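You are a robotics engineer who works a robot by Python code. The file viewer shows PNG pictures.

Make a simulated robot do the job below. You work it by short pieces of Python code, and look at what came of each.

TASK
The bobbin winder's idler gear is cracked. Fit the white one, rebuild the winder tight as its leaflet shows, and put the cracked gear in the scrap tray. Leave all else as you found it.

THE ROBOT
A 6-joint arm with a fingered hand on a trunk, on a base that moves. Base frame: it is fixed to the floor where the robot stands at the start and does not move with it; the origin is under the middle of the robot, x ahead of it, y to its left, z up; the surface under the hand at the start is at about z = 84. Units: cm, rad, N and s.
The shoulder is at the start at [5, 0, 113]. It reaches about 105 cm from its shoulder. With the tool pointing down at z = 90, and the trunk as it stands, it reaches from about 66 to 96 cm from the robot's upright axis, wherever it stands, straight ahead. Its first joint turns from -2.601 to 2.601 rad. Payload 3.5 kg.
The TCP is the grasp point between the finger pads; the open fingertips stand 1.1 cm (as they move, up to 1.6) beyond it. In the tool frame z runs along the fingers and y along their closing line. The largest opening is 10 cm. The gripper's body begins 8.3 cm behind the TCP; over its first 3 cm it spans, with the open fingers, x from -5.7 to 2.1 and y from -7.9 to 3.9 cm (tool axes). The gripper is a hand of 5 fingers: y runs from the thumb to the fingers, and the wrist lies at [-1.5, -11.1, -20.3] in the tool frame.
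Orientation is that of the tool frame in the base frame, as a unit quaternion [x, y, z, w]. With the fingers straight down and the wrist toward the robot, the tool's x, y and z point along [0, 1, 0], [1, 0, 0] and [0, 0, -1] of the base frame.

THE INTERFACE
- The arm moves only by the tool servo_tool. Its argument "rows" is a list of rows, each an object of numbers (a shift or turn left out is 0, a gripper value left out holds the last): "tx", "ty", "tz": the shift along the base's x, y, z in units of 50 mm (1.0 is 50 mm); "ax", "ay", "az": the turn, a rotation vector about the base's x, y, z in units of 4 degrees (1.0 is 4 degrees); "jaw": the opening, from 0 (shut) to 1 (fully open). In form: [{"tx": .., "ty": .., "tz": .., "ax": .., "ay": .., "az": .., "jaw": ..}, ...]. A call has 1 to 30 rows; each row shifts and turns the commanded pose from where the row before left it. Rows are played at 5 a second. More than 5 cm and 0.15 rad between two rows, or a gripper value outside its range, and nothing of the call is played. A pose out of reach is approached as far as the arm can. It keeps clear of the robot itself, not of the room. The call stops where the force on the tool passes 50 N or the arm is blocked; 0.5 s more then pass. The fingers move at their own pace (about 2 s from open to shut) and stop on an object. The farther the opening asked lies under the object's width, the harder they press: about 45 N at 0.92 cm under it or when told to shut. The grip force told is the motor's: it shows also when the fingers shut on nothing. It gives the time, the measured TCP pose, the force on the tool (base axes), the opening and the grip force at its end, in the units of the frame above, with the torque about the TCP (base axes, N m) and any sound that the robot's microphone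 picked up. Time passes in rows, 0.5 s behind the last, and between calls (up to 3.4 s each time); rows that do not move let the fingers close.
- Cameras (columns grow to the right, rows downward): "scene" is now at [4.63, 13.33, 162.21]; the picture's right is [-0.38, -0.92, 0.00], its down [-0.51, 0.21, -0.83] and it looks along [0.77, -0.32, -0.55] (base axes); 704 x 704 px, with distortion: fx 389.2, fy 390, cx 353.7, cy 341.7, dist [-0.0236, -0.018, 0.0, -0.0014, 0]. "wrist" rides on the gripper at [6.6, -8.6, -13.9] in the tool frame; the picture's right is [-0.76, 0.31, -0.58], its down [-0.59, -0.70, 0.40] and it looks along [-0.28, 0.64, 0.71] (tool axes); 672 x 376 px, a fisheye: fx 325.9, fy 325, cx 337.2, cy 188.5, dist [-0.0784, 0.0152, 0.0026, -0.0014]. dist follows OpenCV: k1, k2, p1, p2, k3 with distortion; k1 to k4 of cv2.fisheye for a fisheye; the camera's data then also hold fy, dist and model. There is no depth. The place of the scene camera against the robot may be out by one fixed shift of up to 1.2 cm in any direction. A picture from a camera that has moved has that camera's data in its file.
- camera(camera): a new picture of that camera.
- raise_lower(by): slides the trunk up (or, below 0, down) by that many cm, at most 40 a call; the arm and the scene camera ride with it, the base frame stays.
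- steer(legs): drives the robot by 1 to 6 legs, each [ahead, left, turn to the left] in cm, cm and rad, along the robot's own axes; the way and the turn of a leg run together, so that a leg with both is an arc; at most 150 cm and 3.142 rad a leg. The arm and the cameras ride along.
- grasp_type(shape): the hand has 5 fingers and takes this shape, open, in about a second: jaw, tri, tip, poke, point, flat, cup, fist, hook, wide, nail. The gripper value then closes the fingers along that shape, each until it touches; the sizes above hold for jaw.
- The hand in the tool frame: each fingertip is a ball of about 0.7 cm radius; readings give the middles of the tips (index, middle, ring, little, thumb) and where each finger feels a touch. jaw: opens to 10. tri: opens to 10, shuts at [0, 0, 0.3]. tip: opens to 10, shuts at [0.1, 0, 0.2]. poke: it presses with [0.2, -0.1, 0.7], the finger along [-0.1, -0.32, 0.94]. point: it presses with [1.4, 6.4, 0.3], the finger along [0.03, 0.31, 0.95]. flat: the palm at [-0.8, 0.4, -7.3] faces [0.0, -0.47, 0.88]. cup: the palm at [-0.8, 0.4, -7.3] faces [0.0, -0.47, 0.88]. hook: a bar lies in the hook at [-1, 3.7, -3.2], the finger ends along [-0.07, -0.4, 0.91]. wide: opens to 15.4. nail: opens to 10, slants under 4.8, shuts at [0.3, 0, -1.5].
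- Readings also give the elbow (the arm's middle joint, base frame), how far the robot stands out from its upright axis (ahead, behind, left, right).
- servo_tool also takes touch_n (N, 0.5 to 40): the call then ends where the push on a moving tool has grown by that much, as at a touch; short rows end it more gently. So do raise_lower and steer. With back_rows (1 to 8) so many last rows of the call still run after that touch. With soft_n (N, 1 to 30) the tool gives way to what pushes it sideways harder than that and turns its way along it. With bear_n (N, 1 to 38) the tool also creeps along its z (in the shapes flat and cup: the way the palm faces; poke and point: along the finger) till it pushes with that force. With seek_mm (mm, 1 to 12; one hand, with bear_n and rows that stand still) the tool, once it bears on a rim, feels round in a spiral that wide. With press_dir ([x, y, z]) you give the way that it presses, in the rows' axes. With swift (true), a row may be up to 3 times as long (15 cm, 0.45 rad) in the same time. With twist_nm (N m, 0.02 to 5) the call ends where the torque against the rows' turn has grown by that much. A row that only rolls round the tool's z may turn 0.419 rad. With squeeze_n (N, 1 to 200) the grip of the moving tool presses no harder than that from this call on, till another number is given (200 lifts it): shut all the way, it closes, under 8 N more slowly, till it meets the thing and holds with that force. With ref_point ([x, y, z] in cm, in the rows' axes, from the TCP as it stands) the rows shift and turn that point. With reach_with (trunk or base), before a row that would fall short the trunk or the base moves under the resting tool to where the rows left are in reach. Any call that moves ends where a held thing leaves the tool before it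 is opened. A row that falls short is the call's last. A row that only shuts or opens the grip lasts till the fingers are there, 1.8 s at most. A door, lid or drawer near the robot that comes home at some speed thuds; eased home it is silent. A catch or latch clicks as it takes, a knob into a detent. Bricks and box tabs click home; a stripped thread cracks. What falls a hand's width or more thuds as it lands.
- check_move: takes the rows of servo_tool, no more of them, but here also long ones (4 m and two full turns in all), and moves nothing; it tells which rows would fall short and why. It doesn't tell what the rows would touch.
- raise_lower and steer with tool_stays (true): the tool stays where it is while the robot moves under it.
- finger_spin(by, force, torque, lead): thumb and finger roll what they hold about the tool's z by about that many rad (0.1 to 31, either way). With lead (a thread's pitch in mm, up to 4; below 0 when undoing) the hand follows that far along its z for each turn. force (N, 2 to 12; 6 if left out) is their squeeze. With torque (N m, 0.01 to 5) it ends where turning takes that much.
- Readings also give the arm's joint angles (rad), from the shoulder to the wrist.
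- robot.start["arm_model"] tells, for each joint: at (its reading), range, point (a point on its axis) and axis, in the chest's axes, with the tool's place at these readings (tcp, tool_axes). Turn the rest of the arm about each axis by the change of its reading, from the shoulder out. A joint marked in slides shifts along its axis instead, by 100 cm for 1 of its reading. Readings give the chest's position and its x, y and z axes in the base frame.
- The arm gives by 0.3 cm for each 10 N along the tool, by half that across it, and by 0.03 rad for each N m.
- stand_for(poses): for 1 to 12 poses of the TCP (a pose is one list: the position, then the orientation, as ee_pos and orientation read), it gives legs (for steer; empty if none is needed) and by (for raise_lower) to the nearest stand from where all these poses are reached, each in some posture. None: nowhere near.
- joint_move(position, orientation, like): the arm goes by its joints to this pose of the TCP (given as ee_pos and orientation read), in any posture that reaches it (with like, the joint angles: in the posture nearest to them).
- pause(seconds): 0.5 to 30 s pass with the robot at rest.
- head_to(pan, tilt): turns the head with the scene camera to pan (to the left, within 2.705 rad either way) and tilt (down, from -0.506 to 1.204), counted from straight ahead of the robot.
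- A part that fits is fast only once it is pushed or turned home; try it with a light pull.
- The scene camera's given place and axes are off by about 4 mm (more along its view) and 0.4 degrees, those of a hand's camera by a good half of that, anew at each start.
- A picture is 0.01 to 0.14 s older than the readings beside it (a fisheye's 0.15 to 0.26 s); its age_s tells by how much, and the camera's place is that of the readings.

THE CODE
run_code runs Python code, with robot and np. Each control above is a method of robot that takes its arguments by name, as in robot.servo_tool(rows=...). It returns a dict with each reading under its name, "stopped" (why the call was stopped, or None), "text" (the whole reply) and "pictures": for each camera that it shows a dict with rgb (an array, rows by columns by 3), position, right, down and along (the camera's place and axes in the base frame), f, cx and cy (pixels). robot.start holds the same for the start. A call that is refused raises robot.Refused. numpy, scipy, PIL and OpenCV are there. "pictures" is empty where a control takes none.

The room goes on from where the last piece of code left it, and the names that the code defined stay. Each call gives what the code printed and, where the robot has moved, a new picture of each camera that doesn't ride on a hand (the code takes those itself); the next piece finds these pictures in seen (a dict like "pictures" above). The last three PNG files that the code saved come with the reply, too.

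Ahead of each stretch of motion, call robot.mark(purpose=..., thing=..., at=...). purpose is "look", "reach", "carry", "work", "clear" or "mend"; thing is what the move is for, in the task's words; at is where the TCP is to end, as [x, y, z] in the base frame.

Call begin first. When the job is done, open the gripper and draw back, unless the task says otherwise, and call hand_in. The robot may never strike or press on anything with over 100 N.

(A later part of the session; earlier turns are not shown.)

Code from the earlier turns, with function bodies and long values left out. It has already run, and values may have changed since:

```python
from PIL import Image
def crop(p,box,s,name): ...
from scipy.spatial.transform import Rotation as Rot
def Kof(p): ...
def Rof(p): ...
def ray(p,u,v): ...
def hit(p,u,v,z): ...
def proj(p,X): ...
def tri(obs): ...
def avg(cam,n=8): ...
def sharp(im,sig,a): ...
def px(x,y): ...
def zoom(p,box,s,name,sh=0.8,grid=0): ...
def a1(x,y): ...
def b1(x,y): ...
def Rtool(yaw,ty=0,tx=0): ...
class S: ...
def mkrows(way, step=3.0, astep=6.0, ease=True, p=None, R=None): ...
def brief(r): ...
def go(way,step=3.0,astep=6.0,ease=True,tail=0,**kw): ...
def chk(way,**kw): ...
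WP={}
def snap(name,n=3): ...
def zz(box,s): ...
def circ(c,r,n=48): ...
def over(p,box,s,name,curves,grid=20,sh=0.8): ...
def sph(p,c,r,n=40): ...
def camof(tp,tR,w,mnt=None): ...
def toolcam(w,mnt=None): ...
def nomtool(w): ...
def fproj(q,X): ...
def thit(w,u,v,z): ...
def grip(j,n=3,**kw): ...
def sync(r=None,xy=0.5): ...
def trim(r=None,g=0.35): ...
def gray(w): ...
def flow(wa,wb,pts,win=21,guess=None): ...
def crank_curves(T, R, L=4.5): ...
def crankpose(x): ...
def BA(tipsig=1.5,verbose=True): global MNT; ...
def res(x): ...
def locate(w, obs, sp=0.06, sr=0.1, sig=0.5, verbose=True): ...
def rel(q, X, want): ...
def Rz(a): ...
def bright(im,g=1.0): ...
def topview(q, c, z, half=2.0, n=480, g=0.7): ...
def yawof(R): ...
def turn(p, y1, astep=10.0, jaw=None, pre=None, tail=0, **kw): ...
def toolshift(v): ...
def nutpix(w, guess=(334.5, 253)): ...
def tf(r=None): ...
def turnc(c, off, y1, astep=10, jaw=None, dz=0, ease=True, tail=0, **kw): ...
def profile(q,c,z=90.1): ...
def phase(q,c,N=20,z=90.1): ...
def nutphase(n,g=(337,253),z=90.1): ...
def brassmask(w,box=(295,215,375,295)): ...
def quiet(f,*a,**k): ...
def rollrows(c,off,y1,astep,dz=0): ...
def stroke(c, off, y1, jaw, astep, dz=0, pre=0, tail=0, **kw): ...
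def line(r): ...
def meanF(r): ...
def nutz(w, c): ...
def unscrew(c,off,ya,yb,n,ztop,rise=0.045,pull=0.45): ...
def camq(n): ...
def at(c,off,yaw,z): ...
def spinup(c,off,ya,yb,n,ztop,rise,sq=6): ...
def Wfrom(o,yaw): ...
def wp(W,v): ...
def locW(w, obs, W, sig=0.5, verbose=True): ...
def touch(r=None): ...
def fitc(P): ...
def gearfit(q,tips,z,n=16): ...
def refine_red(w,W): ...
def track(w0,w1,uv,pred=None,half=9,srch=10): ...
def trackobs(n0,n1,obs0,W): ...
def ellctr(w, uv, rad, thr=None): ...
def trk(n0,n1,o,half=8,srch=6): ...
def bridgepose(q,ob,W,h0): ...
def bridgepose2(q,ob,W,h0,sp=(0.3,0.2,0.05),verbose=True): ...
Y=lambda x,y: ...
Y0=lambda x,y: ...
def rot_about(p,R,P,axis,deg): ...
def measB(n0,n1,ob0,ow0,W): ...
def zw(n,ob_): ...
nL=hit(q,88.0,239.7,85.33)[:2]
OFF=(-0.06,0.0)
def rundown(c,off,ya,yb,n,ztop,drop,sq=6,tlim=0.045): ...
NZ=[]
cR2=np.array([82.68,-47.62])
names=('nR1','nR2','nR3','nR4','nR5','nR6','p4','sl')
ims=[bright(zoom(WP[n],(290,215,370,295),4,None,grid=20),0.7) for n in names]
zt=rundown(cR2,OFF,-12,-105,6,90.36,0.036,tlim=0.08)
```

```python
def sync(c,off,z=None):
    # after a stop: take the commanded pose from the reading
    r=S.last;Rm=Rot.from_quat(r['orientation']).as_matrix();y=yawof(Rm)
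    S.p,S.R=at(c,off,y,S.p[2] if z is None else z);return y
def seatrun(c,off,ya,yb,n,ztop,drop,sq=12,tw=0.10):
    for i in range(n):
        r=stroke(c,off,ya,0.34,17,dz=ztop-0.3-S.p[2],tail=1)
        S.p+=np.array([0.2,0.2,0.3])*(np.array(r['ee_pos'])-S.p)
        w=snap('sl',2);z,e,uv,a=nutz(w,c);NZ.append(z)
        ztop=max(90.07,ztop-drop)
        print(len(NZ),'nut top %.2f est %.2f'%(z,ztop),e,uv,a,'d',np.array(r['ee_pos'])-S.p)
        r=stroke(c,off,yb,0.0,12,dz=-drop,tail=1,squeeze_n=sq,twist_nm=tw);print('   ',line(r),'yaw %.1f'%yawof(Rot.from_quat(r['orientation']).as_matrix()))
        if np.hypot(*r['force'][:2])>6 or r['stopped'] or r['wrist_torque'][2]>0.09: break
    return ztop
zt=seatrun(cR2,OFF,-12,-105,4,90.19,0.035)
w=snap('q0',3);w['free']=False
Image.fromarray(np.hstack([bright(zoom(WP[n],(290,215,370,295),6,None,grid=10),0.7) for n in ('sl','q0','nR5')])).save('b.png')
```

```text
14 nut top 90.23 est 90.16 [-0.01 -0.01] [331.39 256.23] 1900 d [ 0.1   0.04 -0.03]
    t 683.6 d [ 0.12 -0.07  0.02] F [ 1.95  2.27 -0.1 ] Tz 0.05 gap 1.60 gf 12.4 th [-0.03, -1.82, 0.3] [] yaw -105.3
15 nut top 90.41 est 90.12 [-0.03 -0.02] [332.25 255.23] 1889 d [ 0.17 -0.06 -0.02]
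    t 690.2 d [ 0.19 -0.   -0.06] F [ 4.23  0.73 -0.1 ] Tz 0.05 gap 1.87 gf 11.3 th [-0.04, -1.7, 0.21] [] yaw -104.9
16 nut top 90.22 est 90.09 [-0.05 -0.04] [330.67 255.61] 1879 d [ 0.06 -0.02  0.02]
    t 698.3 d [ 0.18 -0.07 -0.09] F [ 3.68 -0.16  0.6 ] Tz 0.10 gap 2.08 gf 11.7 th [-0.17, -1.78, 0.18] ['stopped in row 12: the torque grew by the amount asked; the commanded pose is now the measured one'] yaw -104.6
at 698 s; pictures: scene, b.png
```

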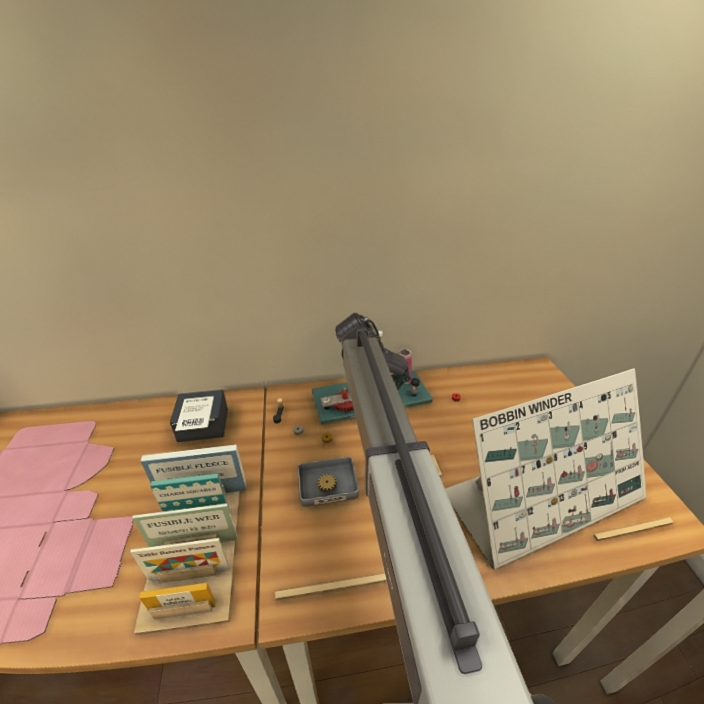

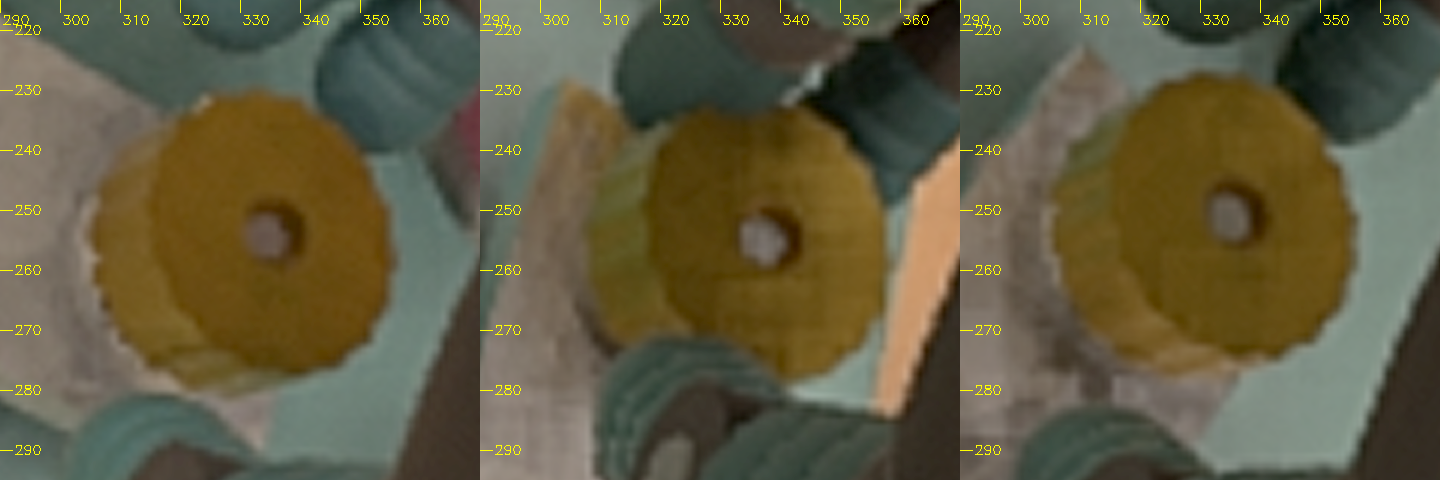

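```python
def adopt():
    r=S.last;S.p=np.array(r['ee_pos'],float);S.R=Rot.from_quat(r['orientation']).as_matrix()
adopt()
OFFT=(0.02,0.0)
r=stroke(cR2,OFFT,-12,0.35,15,dz=89.72-S.p[2],tail=2);brief(r)
w=snap('q1',3);print(nutpix(w,(334,253)),nutz(w,cR2))
print(thit(w,*(nutpix(w,(334,253))+[1.1,-0.2]),-(90.1-r['ee_pos'][2])))
Image.fromarray(bright(zoom(w,(280,200,390,310),7,None,grid=10),0.7)).save('b.png')
```

```text
t 701.5 pos [82.6, -47.6, 89.93] d [-0.08  0.04  0.21] drot [-0.18 -0.14  0.55] F [0.5, -0.7, 0.5] T [0.01, 0.01, 0.01] gap 3.53 gf 0.1 stop None
   > mean force: [-0.22, 0.49, 0.01]
   > joints allow a turn about the tool's z of: [1.745, -1.222]
[335.66 250.63] (np.float64(90.30509162055331), array([-0.03, -0.02]), array([331.68, 252.17]), 1872)
[-0.13  0.16 -0.17]
at 702 s; pictures: scene, b.png
```

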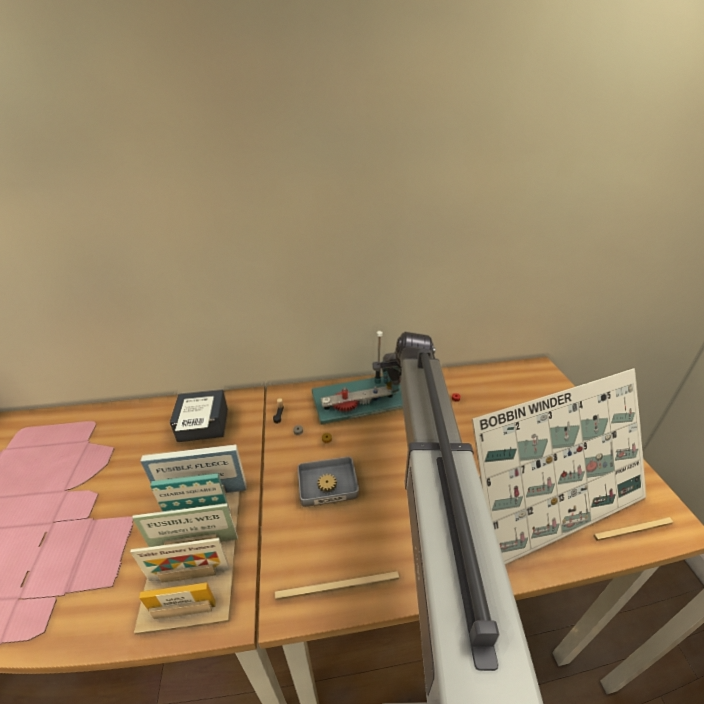

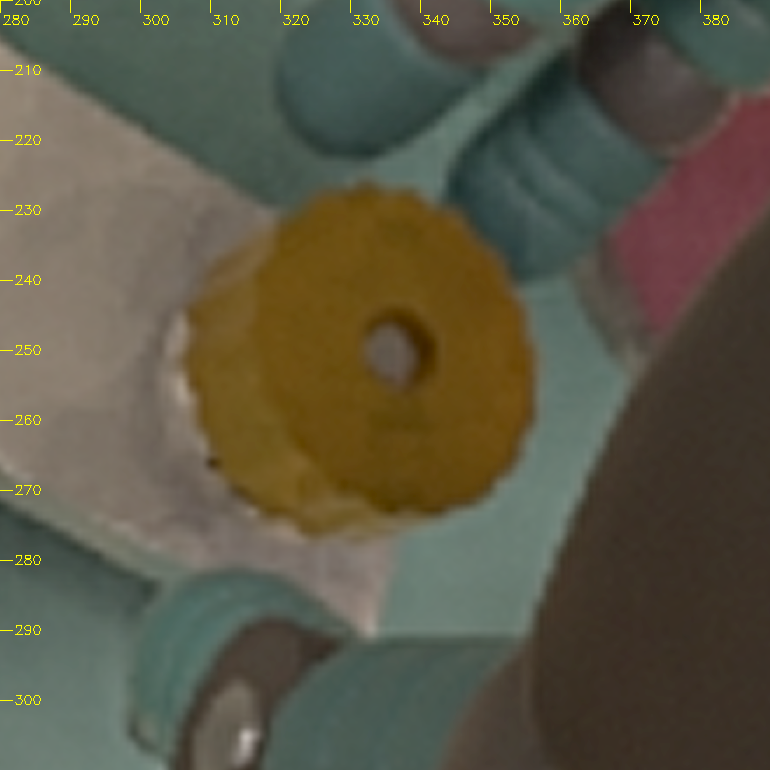

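```python
S.p=S.p+np.array([-0.05,0.03,0.19]);S.R=Rz(0.4)@S.R
pt,Rt=at(cR2+[0.02,-0.02],OFFT,-12,89.72)
r=go([(pt,Rt,None)],step=0.2,ease=False,tail=1)
r=grip(0.0,n=2,squeeze_n=45);print(line(r))
w=snap('q2',2);w['free']=False
REC=[]
def tighten(c,off,yend,step=8,tmax=0.33,n=12):
    for i in range(n):
        y=yawof(S.R)-step
        if y<yend-0.1: break
        r=stroke(c,off,y,None,4,tail=1);T=r['wrist_torque'][2];F=tf(r)
        REC.append((y,T,F));print('%.0f'%y,line(r),r['fingertips'][0],r['fingertips'][1])
        if T>=tmax or np.hypot(F[0],F[1])>7.5 or abs(r['fingertips'][4][0])>0.6 or r['stopped']: break
cT=cR2+[0.02,-0.02]
if np.hypot(*r['force'][:2])<7: tighten(cT,OFFT,-104,n=4)
w=snap('q3',2);w['free']=False
Image.fromarray(np.hstack([bright(zoom(WP[n],(280,200,390,310),6,None,grid=10),0.7) for n in ('q2','q3')])).save('b.png')
```

```text
t 702.3 pos [82.58, -47.64, 89.73] d [-0.12  0.02  0.01] drot [-0.34 -0.13 -0.02] F [-0.1, 0.4, -0.2] T [0.03, 0.03, 0.02] gap 3.53 gf 0.1 stop None
   > joints allow a turn about the tool's z of: [1.745, -1.222]
t 704.4 pos [82.45, -47.67, 89.61] d [-0.25 -0.01 -0.11] drot [-0.25 -0.06 -0.02] F [-3.9, 1.0, 0.1] T [-0.02, -0.01, -0.01] gap 1.36 gf 45.2 stop None
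   > mean force: [-1.74, 0.15, 0.07]
   > touch: [[0.81, 1.3, 0.32], [-0.75, 1.18, 0.26], -, -, [-0.09, -1.01, 0.21]]
   > joints allow a turn about the tool's z of: [1.745, -1.222]
[[1.13, 1.49, 0.26], [-0.98, 1.45, 0.34], [-2.28, -1.96, -5.24], [-3.17, -1.79, -6.1], [-0.05, -1.39, 0.16]]
t 704.4 d [-0.25 -0.01 -0.11] F [ 0.17 -4.02 -0.1 ] Tz -0.01 gap 1.36 gf 45.2 th [-0.05, -1.39, 0.16] []
-20 t 705.7 d [-0.17  0.15 -0.18] F [ 0.78 -2.84  0.1 ] Tz 0.10 gap 1.34 gf 44.8 th [-0.16, -1.31, 0.18] [] [1.13, 1.49, 0.26] [-1.05, 1.47, 0.32]
-28 t 707.0 d [-0.16  0.14 -0.18] F [ 1.22 -4.73  0.  ] Tz 0.11 gap 1.30 gf 45.1 th [-0.07, -1.38, 0.17] [] [1.13, 1.49, 0.26] [-0.99, 1.41, 0.28]
-36 t 708.1 d [-0.13  0.15 -0.18] F [ 1.36 -5.44 -0.3 ] Tz 0.14 gap 1.29 gf 44.7 th [-0.07, -1.38, 0.17] [] [1.13, 1.49, 0.26] [-0.99, 1.41, 0.28]
-44 t 709.2 d [-0.14  0.17 -0.18] F [ 1.48 -3.65  0.3 ] Tz 0.18 gap 1.31 gf 45.2 th [-0.07, -1.38, 0.17] [] [1.13, 1.49, 0.26] [-0.99, 1.41, 0.28]
at 709 s; pictures: scene, b.png
```

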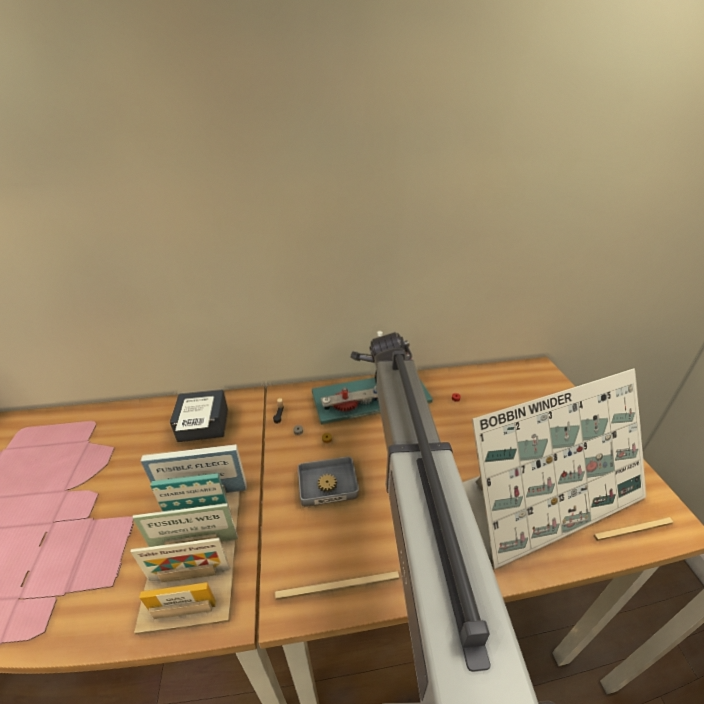

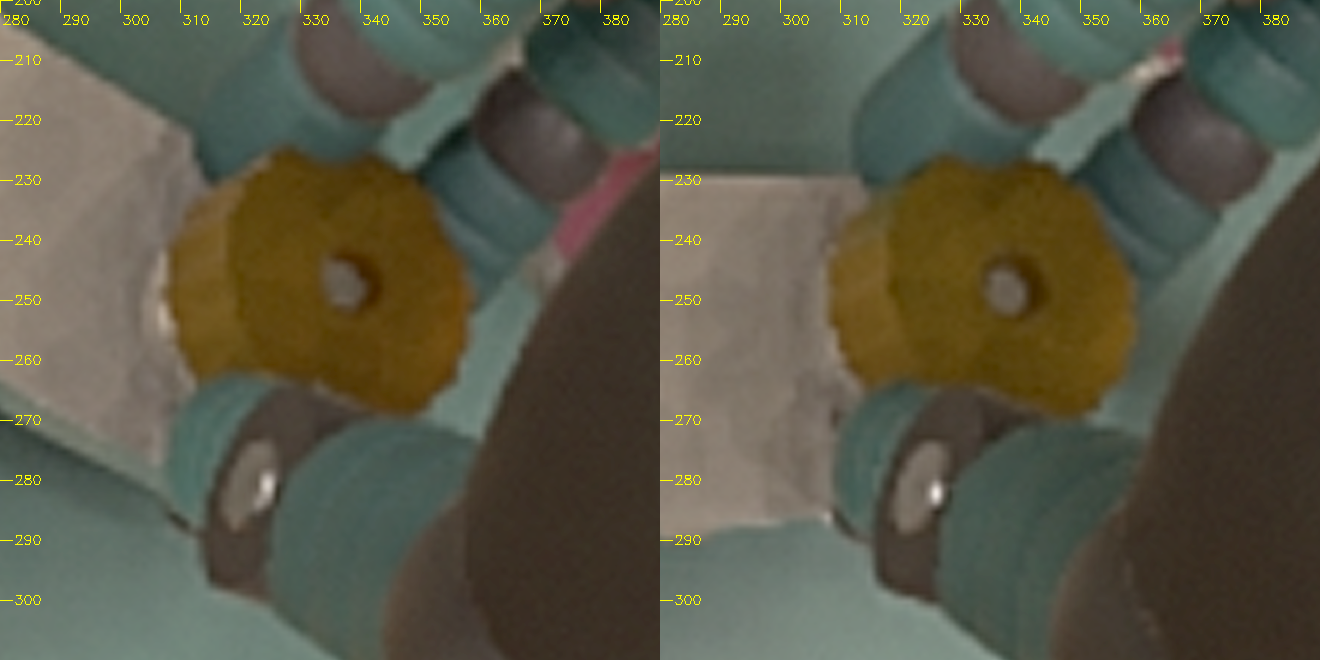

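```python
OFFT=(0.0,0.09)
tighten(cT,OFFT,-104,n=8,step=7.5)
w=snap('q4',2);w['free']=False
Image.fromarray(np.hstack([bright(zoom(WP[n],(280,200,390,310),6,None,grid=10),0.7) for n in ('q3','q4')])).save('b.png')
```

```text
-51 t 710.5 d [-0.07  0.11 -0.18] F [-0.07 -3.12 -0.1 ] Tz 0.19 gap 1.31 gf 45.2 th [-0.07, -1.38, 0.17] [] [1.13, 1.49, 0.26] [-0.99, 1.41, 0.28]
-59 t 711.7 d [-0.09  0.04 -0.18] F [-1.65 -1.92  0.5 ] Tz 0.27 gap 1.31 gf 44.6 th [0.16, -1.39, 0.17] [] [0.84, 1.49, 0.26] [-0.9, 1.28, 0.16]
-66 t 712.8 d [0.06 0.11 0.  ] F [-0.87 -1.25  0.6 ] Tz 0.19 gap 1.31 gf 44.7 th [0.07, -1.38, 0.17] [] [0.84, 1.49, 0.26] [-0.92, 1.36, 0.36]
-74 t 714.0 d [-0.11  0.18 -0.02] F [ 1.27 -1.51  0.8 ] Tz 0.18 gap 1.33 gf 45.8 th [-0.3, -1.46, 0.2] [] [0.84, 1.49, 0.26] [-0.88, 1.54, 0.31]
-82 t 715.1 d [-0.11  0.15 -0.02] F [ 2.9  -1.79 -0.5 ] Tz 0.24 gap 1.29 gf 45.2 th [-0.21, -1.37, 0.25] [] [0.95, 1.51, 0.3] [-0.88, 1.54, 0.31]
-89 t 716.2 d [-0.12  0.15 -0.01] F [ 0.74 -2.49 -0.5 ] Tz 0.28 gap 1.29 gf 45.4 th [-0.07, -1.38, 0.19] [] [0.88, 1.47, 0.25] [-0.88, 1.54, 0.31]
-97 t 717.3 d [-0.11  0.14 -0.01] F [ 2.49 -3.81 -0.9 ] Tz 0.30 gap 1.29 gf 44.6 th [-0.07, -1.38, 0.19] [] [0.97, 1.47, 0.32] [-0.91, 1.36, 0.29]
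-104 t 718.4 d [-0.11  0.14 -0.02] F [ 4.54 -3.3   0.4 ] Tz 0.32 gap 1.29 gf 45.0 th [-0.07, -1.38, 0.19] [] [0.97, 1.47, 0.32] [-0.91, 1.36, 0.29]
at 718 s; pictures: scene, b.png
```

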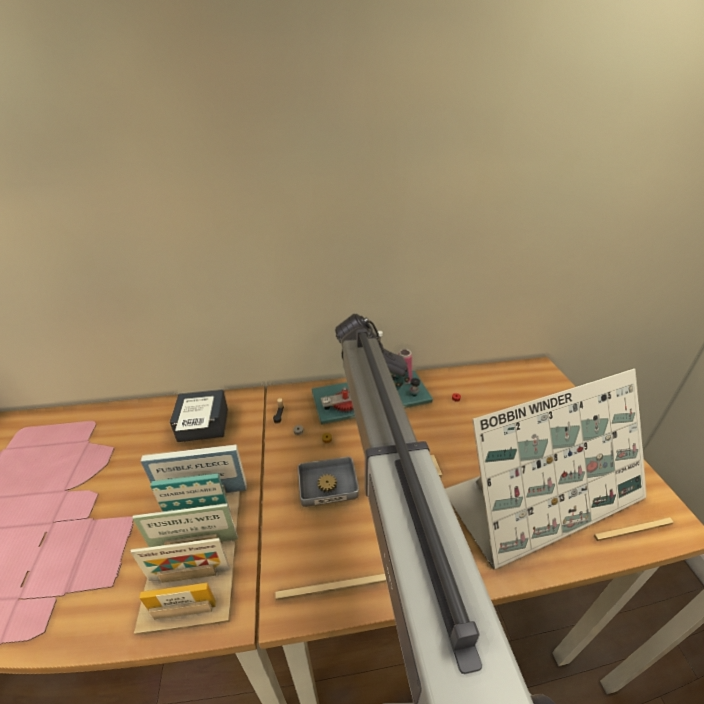

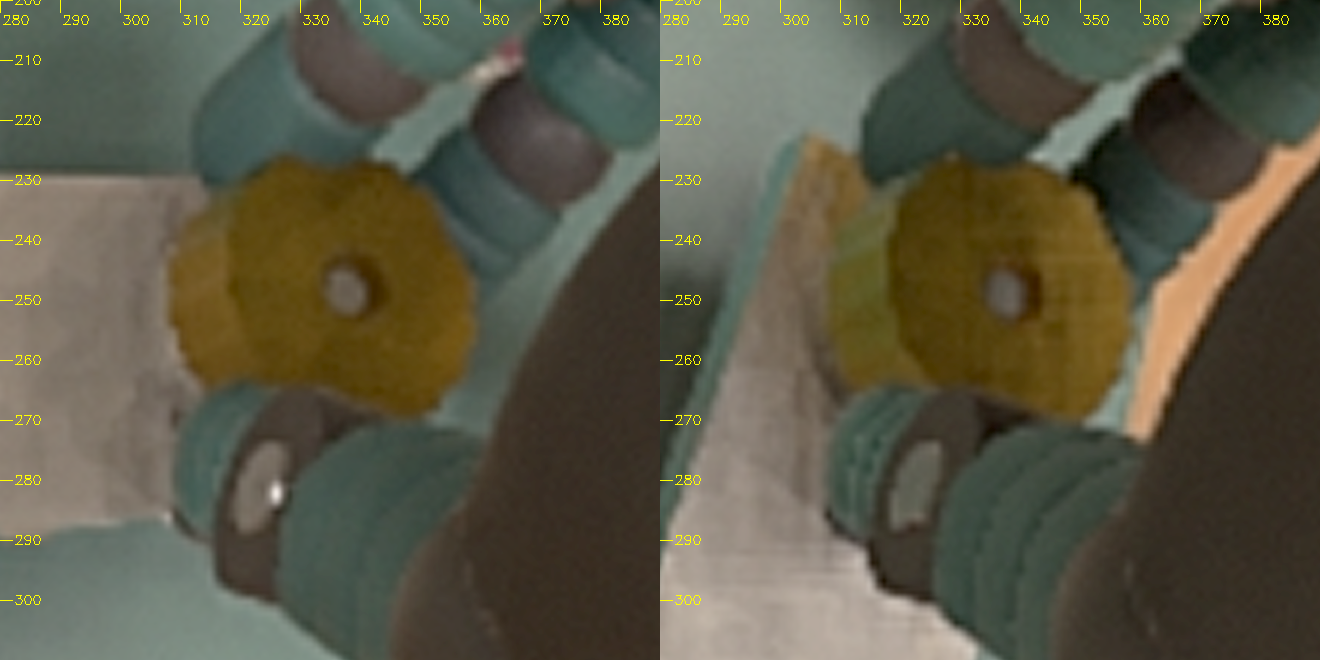

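```python
r=stroke(cT,(0.0,0.07),-62,0.35,15,tail=1);print(line(r))
w=snap('q5',3);print(nutpix(w,(335,252)),nutphase('q5'))
r=grip(0.0,n=1,squeeze_n=45);print(line(r))
if np.hypot(*r['force'][:2])<7: tighten(cT,(0.0,0.09),-104,n=6,step=7,tmax=0.39)
w=snap('q6',2);w['free']=False
Image.fromarray(np.hstack([bright(zoom(WP[n],(280,200,390,310),6,None,grid=10),0.7) for n in ('q5','q6')])).save('b.png')
```

```text
t 721.4 d [-0.2  -0.    0.01] F [-0.58  0.03  0.1 ] Tz 0.05 gap 3.81 gf 0.2 th [-0.02, -2.55, 0.26] []
[333.85 247.89] [3.283, 0.008, 248.0]
t 723.1 pos [82.44, -47.6, 89.72] d [-0.23 -0.02  0.  ] drot [-0.06  0.22  0.02] F [-2.7, 0.5, 0.9] T [-0.03, -0.01, -0.09] gap 1.57 gf 45.3 stop None
   > mean force: [-0.62, -0.11, -0.12]
   > touch: [[0.93, 1.15, 0.39], [-0.74, 0.82, 0.18], -, -, [-0.04, -1.04, 0.17]]
   > joints allow a turn about the tool's z of: [0.873, -2.094]
[[1.05, 1.57, 0.38], [-0.92, 1.28, 0.2], [-2.27, -1.71, -4.52], [-3.16, -1.76, -5.42], [-0.14, -1.41, 0.14]]
t 723.1 d [-0.23 -0.02  0.  ] F [-2.15 -1.71 -0.9 ] Tz -0.09 gap 1.57 gf 45.3 th [-0.14, -1.41, 0.14] []
-69 t 724.3 d [-0.08  0.05  0.04] F [-0.78  1.2   0.7 ] Tz 0.08 gap 1.26 gf 45.7 th [-0.32, -1.36, 0.13] [] [0.9, 1.53, 0.32] [-0.86, 1.3, 0.33]
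-76 t 725.4 d [-0.39 -0.08 -0.01] F [-6.86 -1.4   1.  ] Tz 0.14 gap 1.19 gf 44.6 th [-0.17, -1.25, 0.04] [] [1.07, 1.61, 0.46] [-1.02, 0.78, -0.04]
-83 t 726.5 d [-0.37 -0.06 -0.02] F [-7.42 -2.72  0.6 ] Tz 0.20 gap 1.26 gf 45.6 th [-0.28, -1.32, 0.13] [] [1.07, 1.61, 0.46] [-1.04, 0.81, 0.06]
at 727 s; pictures: scene, b.png
```

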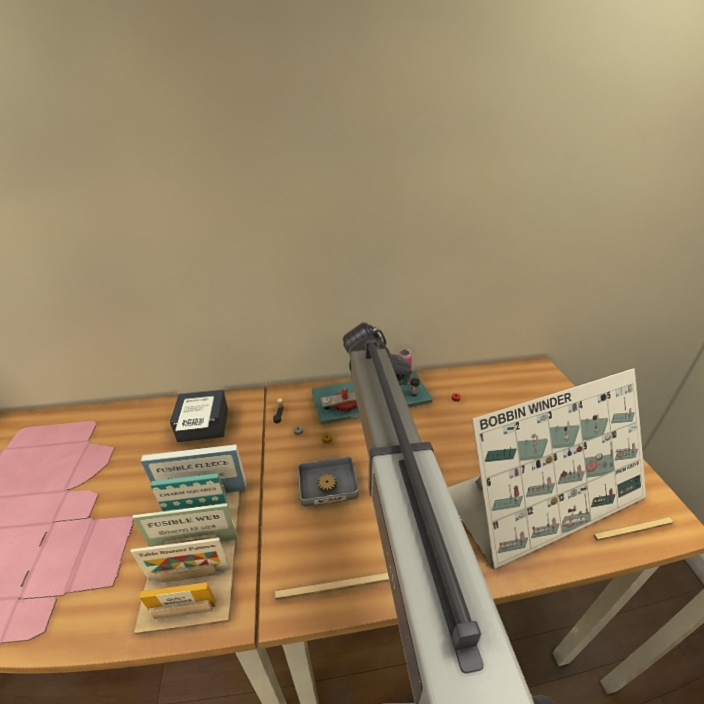

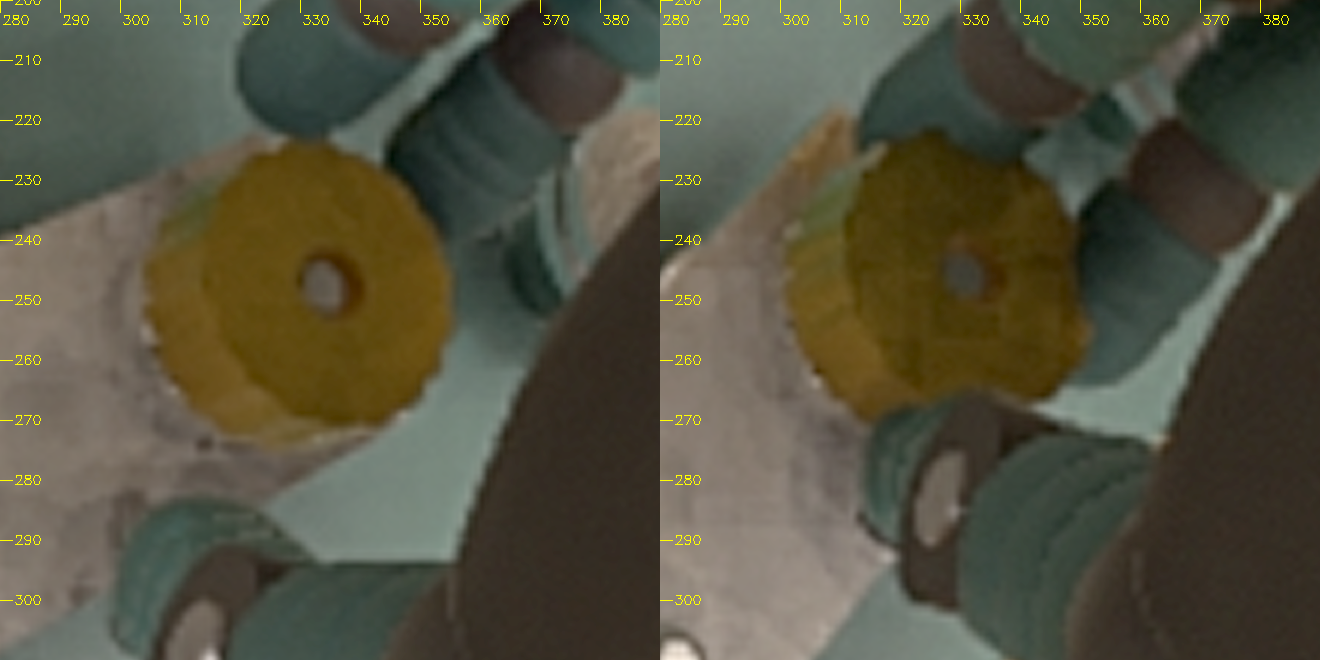

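```python
robot.mark(purpose="mend",thing="right thumb nut",at=S.p.tolist())
r=stroke(cT+[0.10,-0.02],(-0.03,0.03),-50,0.35,12,tail=2);print(line(r))
w=snap('q7',3);uv=nutpix(w,(335,252));print(uv,nutphase('q7'))
print('now',thit(w,*(uv+[1.1,-0.2]),-(90.12-r['ee_pos'][2])))
for n in ('q1','q2','q3','q4','q5'):
    w_=WP[n];uv_=nutpix(w_,(336,250));print(n,uv_,thit(w_,*(uv_+[1.1,-0.2]),-(90.12-w_['read']['ee_pos'][2])),w_['read']['ee_pos'])
Image.fromarray(bright(zoom(w,(0,0,672,376),2,None,grid=50),0.8)).save('b.png')
```

```text
t 730.1 d [-0.26 -0.13  0.02] F [ 1.11 -1.16 -0.1 ] Tz 0.00 gap 3.53 gf 0.0 th [-0.04, -2.67, 0.35] []
[334.61 251.18] [0.261, 0.01, 264.0]
now [ 0.02 -0.04 -0.38]
q1 [335.66 250.63] [-0.12  0.15 -0.19] [82.6, -47.6, 89.93]
q2 [337.01 247.43] [ 0.03  0.15 -0.51] [82.45, -47.67, 89.61]
q3 [337.52 248.34] [ 0.02  0.08 -0.58] [82.55, -47.48, 89.54]
q4 [337.41 248.98] [-0.07  0.15 -0.42] [82.61, -47.41, 89.7]
q5 [333.85 247.88] [ 0.14  0.1  -0.39] [82.47, -47.58, 89.73]
at 730 s; pictures: scene, b.png
```

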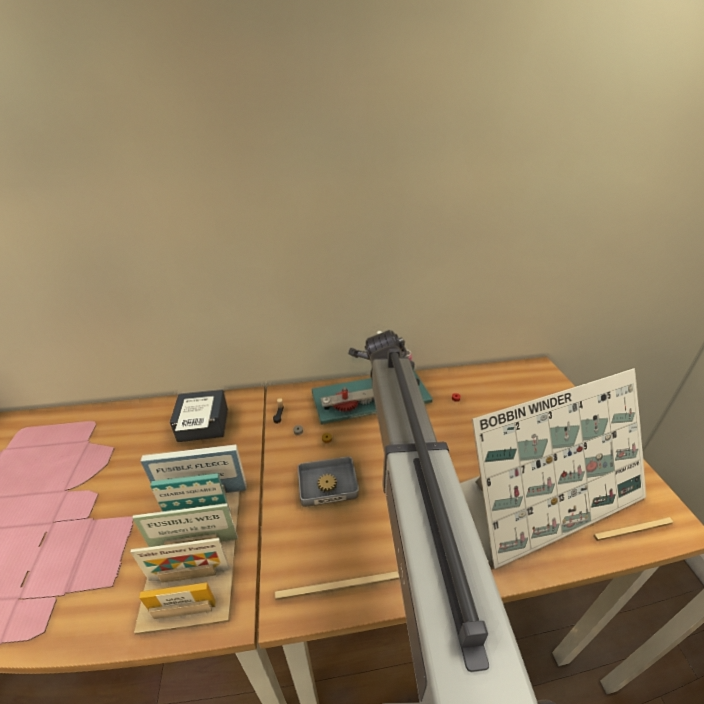

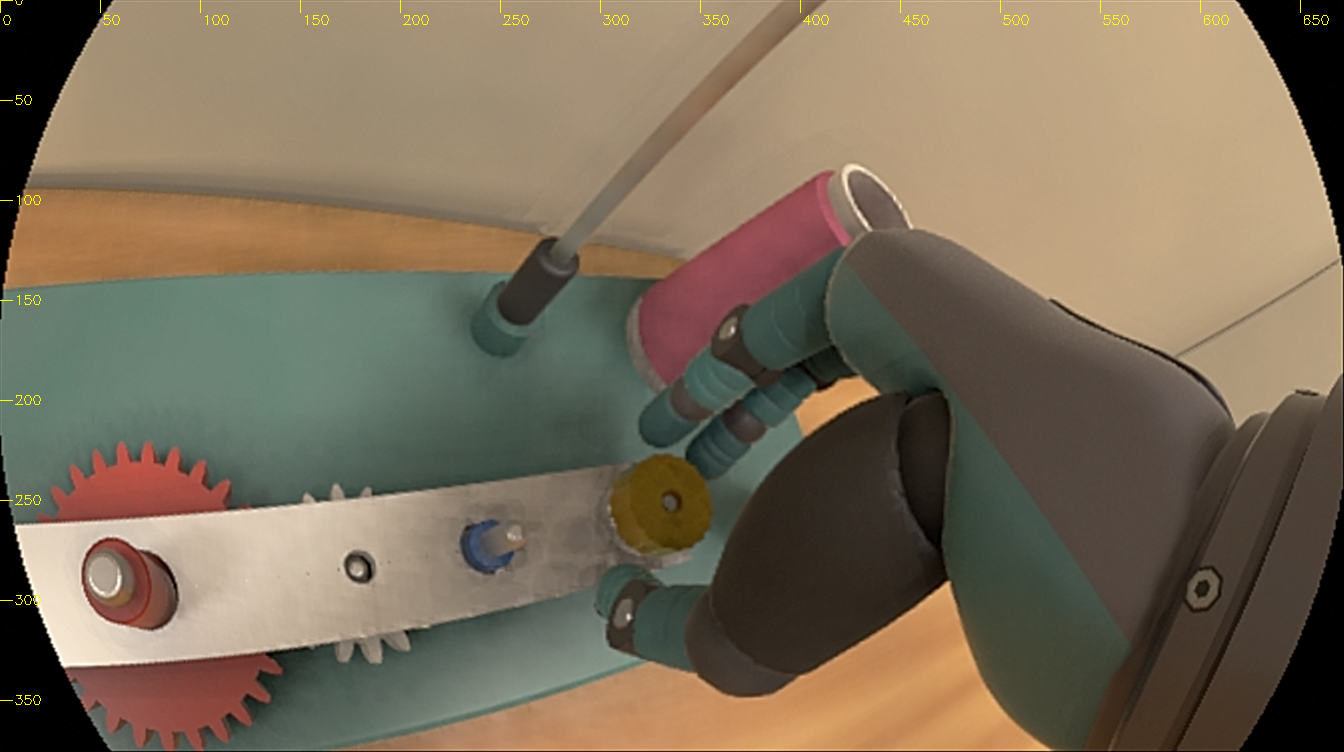

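```python
cT2=cT+[0.06,0.0];OT2=(-0.03,0.07)
r=stroke(cT2,OT2,-56,None,4,tail=2);print(line(r))
w=snap('q8',3);uv=nutpix(w,(336,251));e=thit(w,*(uv+[1.1,-0.2]),-(90.12-r['ee_pos'][2]));print(uv,e)
if -0.2<e[0]<0.02 and -0.08<e[1]<0.2:
    robot.mark(purpose="work",thing="right thumb nut",at=S.p.tolist())
    r=grip(0.0,n=1,squeeze_n=45);print(line(r))
    if np.hypot(*r['force'][:2])<7: tighten(cT2,OT2,-104,n=7,step=6.8,tmax=0.38)
w=snap('q9',2);w['free']=False
Image.fromarray(np.hstack([bright(zoom(WP[n],(280,200,390,310),6,None,grid=10),0.7) for n in ('q8','q9')])).save('b.png')
```

```text
t 731.4 d [-0.28  0.03 -0.09] F [-0.44 -0.78  0.1 ] Tz 0.00 gap 3.53 gf 0.1 th [-0.04, -2.67, 0.35] []
[336.32 248.85] [ 0.03  0.07 -0.49]
at 731 s; pictures: scene, b.png
```

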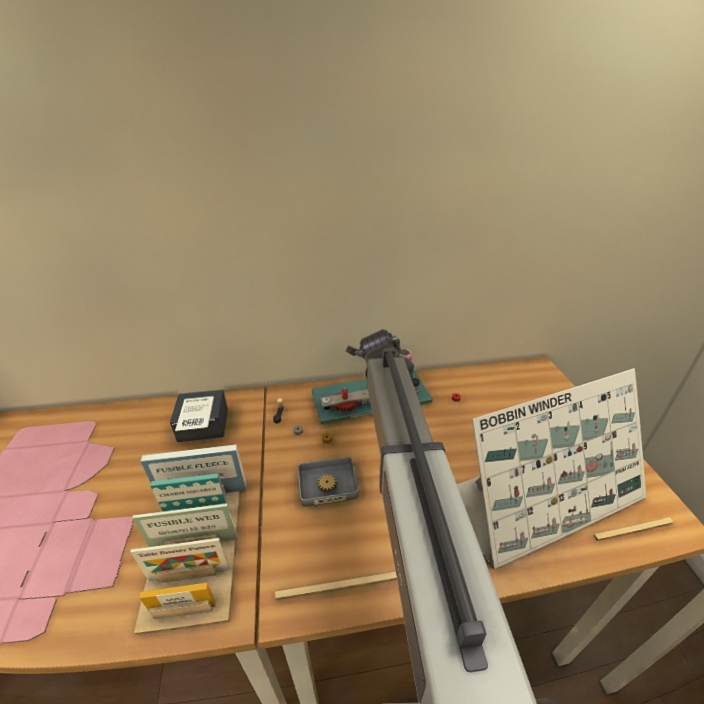

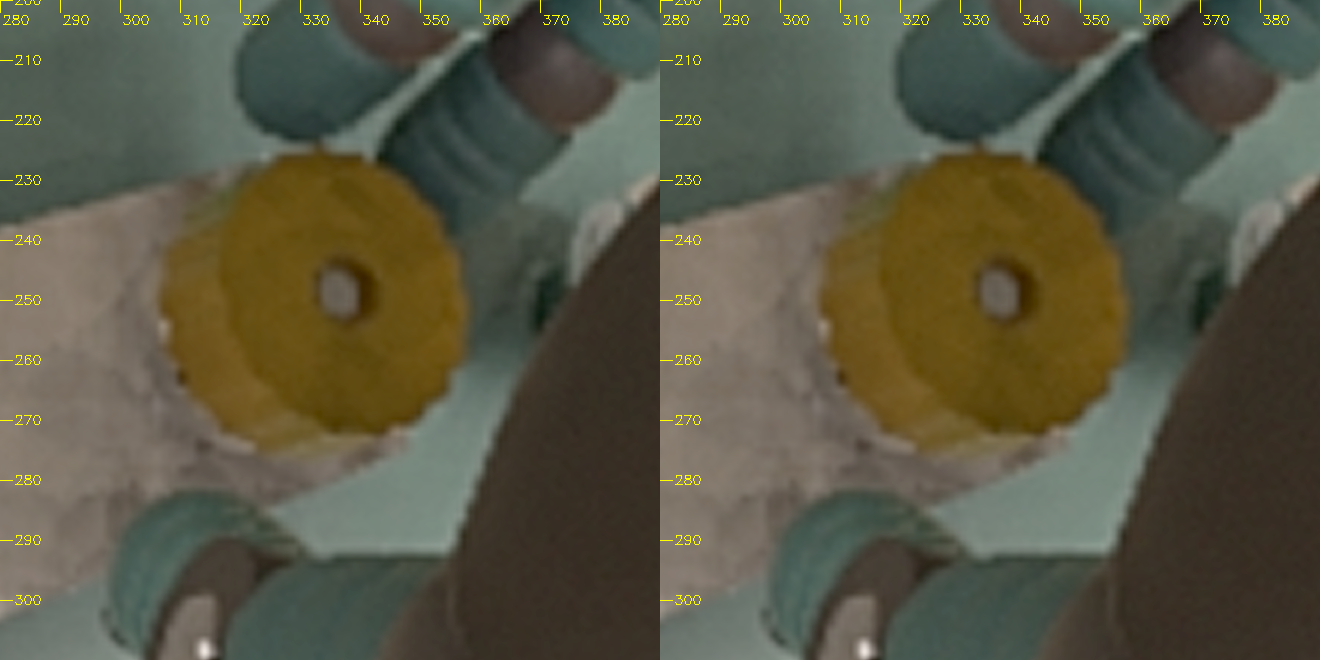

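```python
robot.mark(purpose="work",thing="right thumb nut",at=S.p.tolist())
OT2=(-0.08,0.07)
r=grip(0.0,n=1,squeeze_n=45);print(line(r))
if np.hypot(*r['force'][:2])<7: tighten(cT2,OT2,-104,n=7,step=6.8,tmax=0.38)
w=snap('q9',2);w['free']=False
Image.fromarray(np.hstack([bright(zoom(WP[n],(280,200,390,310),6,None,grid=10),0.7) for n in ('q8','q9')])).save('b.png')
```

```text
t 733.5 pos [82.56, -47.29, 89.65] d [-0.19  0.28 -0.07] drot [ 0.03 -0.11  0.19] F [-0.1, 1.9, -0.4] T [-0.07, -0.05, 0.08] gap 1.21 gf 43.6 stop None
   > mean force: [0.23, -0.06, 0.08]
   > touch: [[0.84, 1.15, 0.39], [-0.75, 1.13, 0.41], -, -, [0.1, -1.0, 0.19]]
   > joints allow a turn about the tool's z of: [1.047, -1.92]
[[1.07, 1.36, 0.32], [-0.97, 1.37, 0.44], [-2.3, -1.99, -5.15], [-3.07, -1.84, -6.03], [0.03, -1.39, 0.16]]
t 733.5 d [-0.19  0.28 -0.07] F [ 0.98 -1.63  0.4 ] Tz 0.08 gap 1.21 gf 43.6 th [0.03, -1.39, 0.16] []
-63 t 734.7 d [-0.05  0.07 -0.03] F [ 3.92 -2.37  0.5 ] Tz 0.20 gap 1.04 gf 45.0 th [-0.33, -1.36, 0.2] [] [0.98, 1.35, 0.3] [-1.0, 1.55, 0.37]
-70 t 735.8 d [-0.09  0.19 -0.16] F [ 6.09 -0.3   0.  ] Tz 0.33 gap 1.15 gf 45.0 th [-0.47, -1.37, 0.13] [] [1.0, 1.17, 0.28] [-0.99, 1.59, 0.37]
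-76 t 737.0 d [-0.01  0.19 -0.08] F [ 9.44 -2.45 -1.5 ] Tz 0.48 gap 1.15 gf 45.1 th [-0.61, -1.41, 0.04] [] [1.06, 1.07, 0.3] [-0.99, 1.59, 0.37]
at 737 s; pictures: scene, b.png
```

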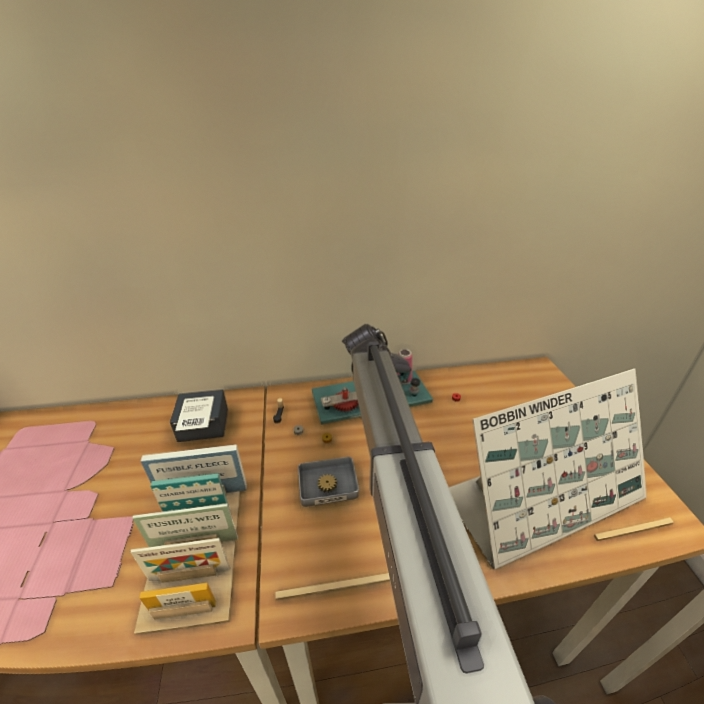

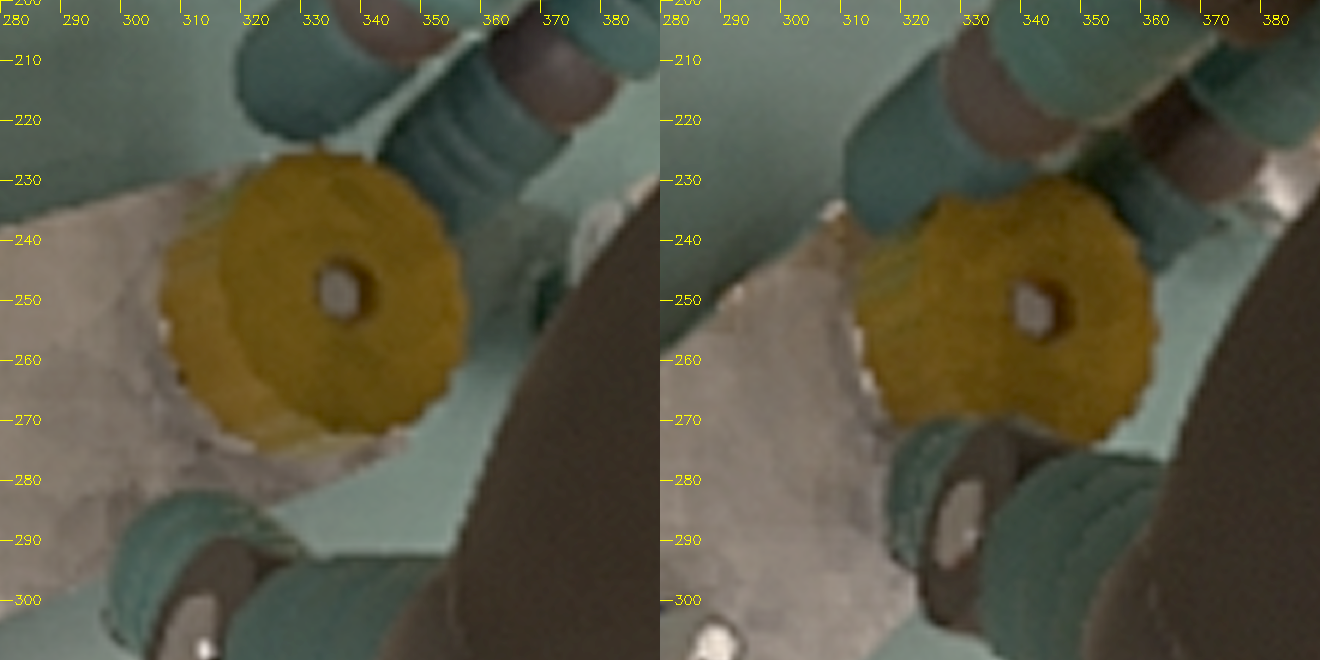

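```python
robot.mark(purpose="clear",thing="right thumb nut",at=[81.5,-44.0,93.0])
r=grip(0.40,n=0,squeeze_n=45)
pn,Rn=at(nL,OFF,-5,85.33)
r=go([(S.p+[0,0,2.4],None,None),(np.array([80.0,-42.5,93.5]),Rtool(-52),None)],step=2.4,astep=8,ease=False)
robot.mark(purpose="reach",thing="left thumb nut",at=pn.tolist())
r=go([(np.array([76.0,-30.0,92.5]),Rtool(-12),None),(pn+[0,-0.2,4.0],Rn,None)],step=3.0,astep=8,tail=2)
w=snap('u0',4)
Image.fromarray(bright(zoom(w,(0,0,672,376),2,None,grid=50),0.8)).save('a.png')
for n in ('nL5','nL6','nL7','nL8','nL9'):
    w_=WP[n];print(n,w_['cp'],round(yawof(w_['cR']),1),w_['read']['ee_pos'],w_['read']['finger_gap'])
s4=avg('scene',6);zoom(s4,(290,320,480,490),6,'b.png',grid=10)
```

```text
t 739.5 pos [82.82, -47.34, 89.64] d [-0.    0.21 -0.08] drot [-0.54 -0.3   1.69] F [-0.3, 0.5, 0.4] T [-0.01, 0.02, -0.04] gap 4.0 gf 0.1 stop None
   > mean force: [0.98, 0.38, 0.06]
   > joints allow a turn about the tool's z of: [0.698, -2.269]
[[0.85, 2.7, 0.38], [-0.85, 2.67, 0.43], [-2.45, -1.73, -4.16], [-3.32, -1.59, -4.95], [0.04, -2.84, 0.28]]
t 741.0 pos [79.76, -42.54, 93.43] d [-0.24 -0.04 -0.07] drot [ 0.    0.   -0.08] F [-1.2, 0.6, 0.1] T [0.04, -0.03, -0.03] gap 3.96 gf 0.1 stop None
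   > joints allow a turn about the tool's z of: [1.396, -2.443]
t 743.3 pos [75.05, -25.74, 89.27] d [-0.21 -0.   -0.06] drot [0.   0.   0.22] F [0.5, 1.2, 0.3] T [0.0, 0.0, -0.02] gap 3.96 gf 0.1 stop None
   > mean force: [-0.26, 0.07, -0.3]
   > joints allow a turn about the tool's z of: [2.269, -2.269]
nL5 [ 84.97 -28.96  90.68] 48.0 [85.06, -28.94, 90.24] 1.66
nL6 [ 84.97 -28.96  91.26] 48.0 [85.07, -28.96, 91.19] 1.92
nL7 [ 85.   -28.96  92.83] 48.0 [85.0, -28.86, 92.73] 1.92
nL8 [ 75.27 -25.49  86.97] -7.0 [75.22, -25.47, 86.92] 1.92
nL9 [ 75.3 -25.5  84.9] -7.0 [75.27, -25.51, 85.31] 2.07
at 743 s; pictures: scene, a.png, b.png
```

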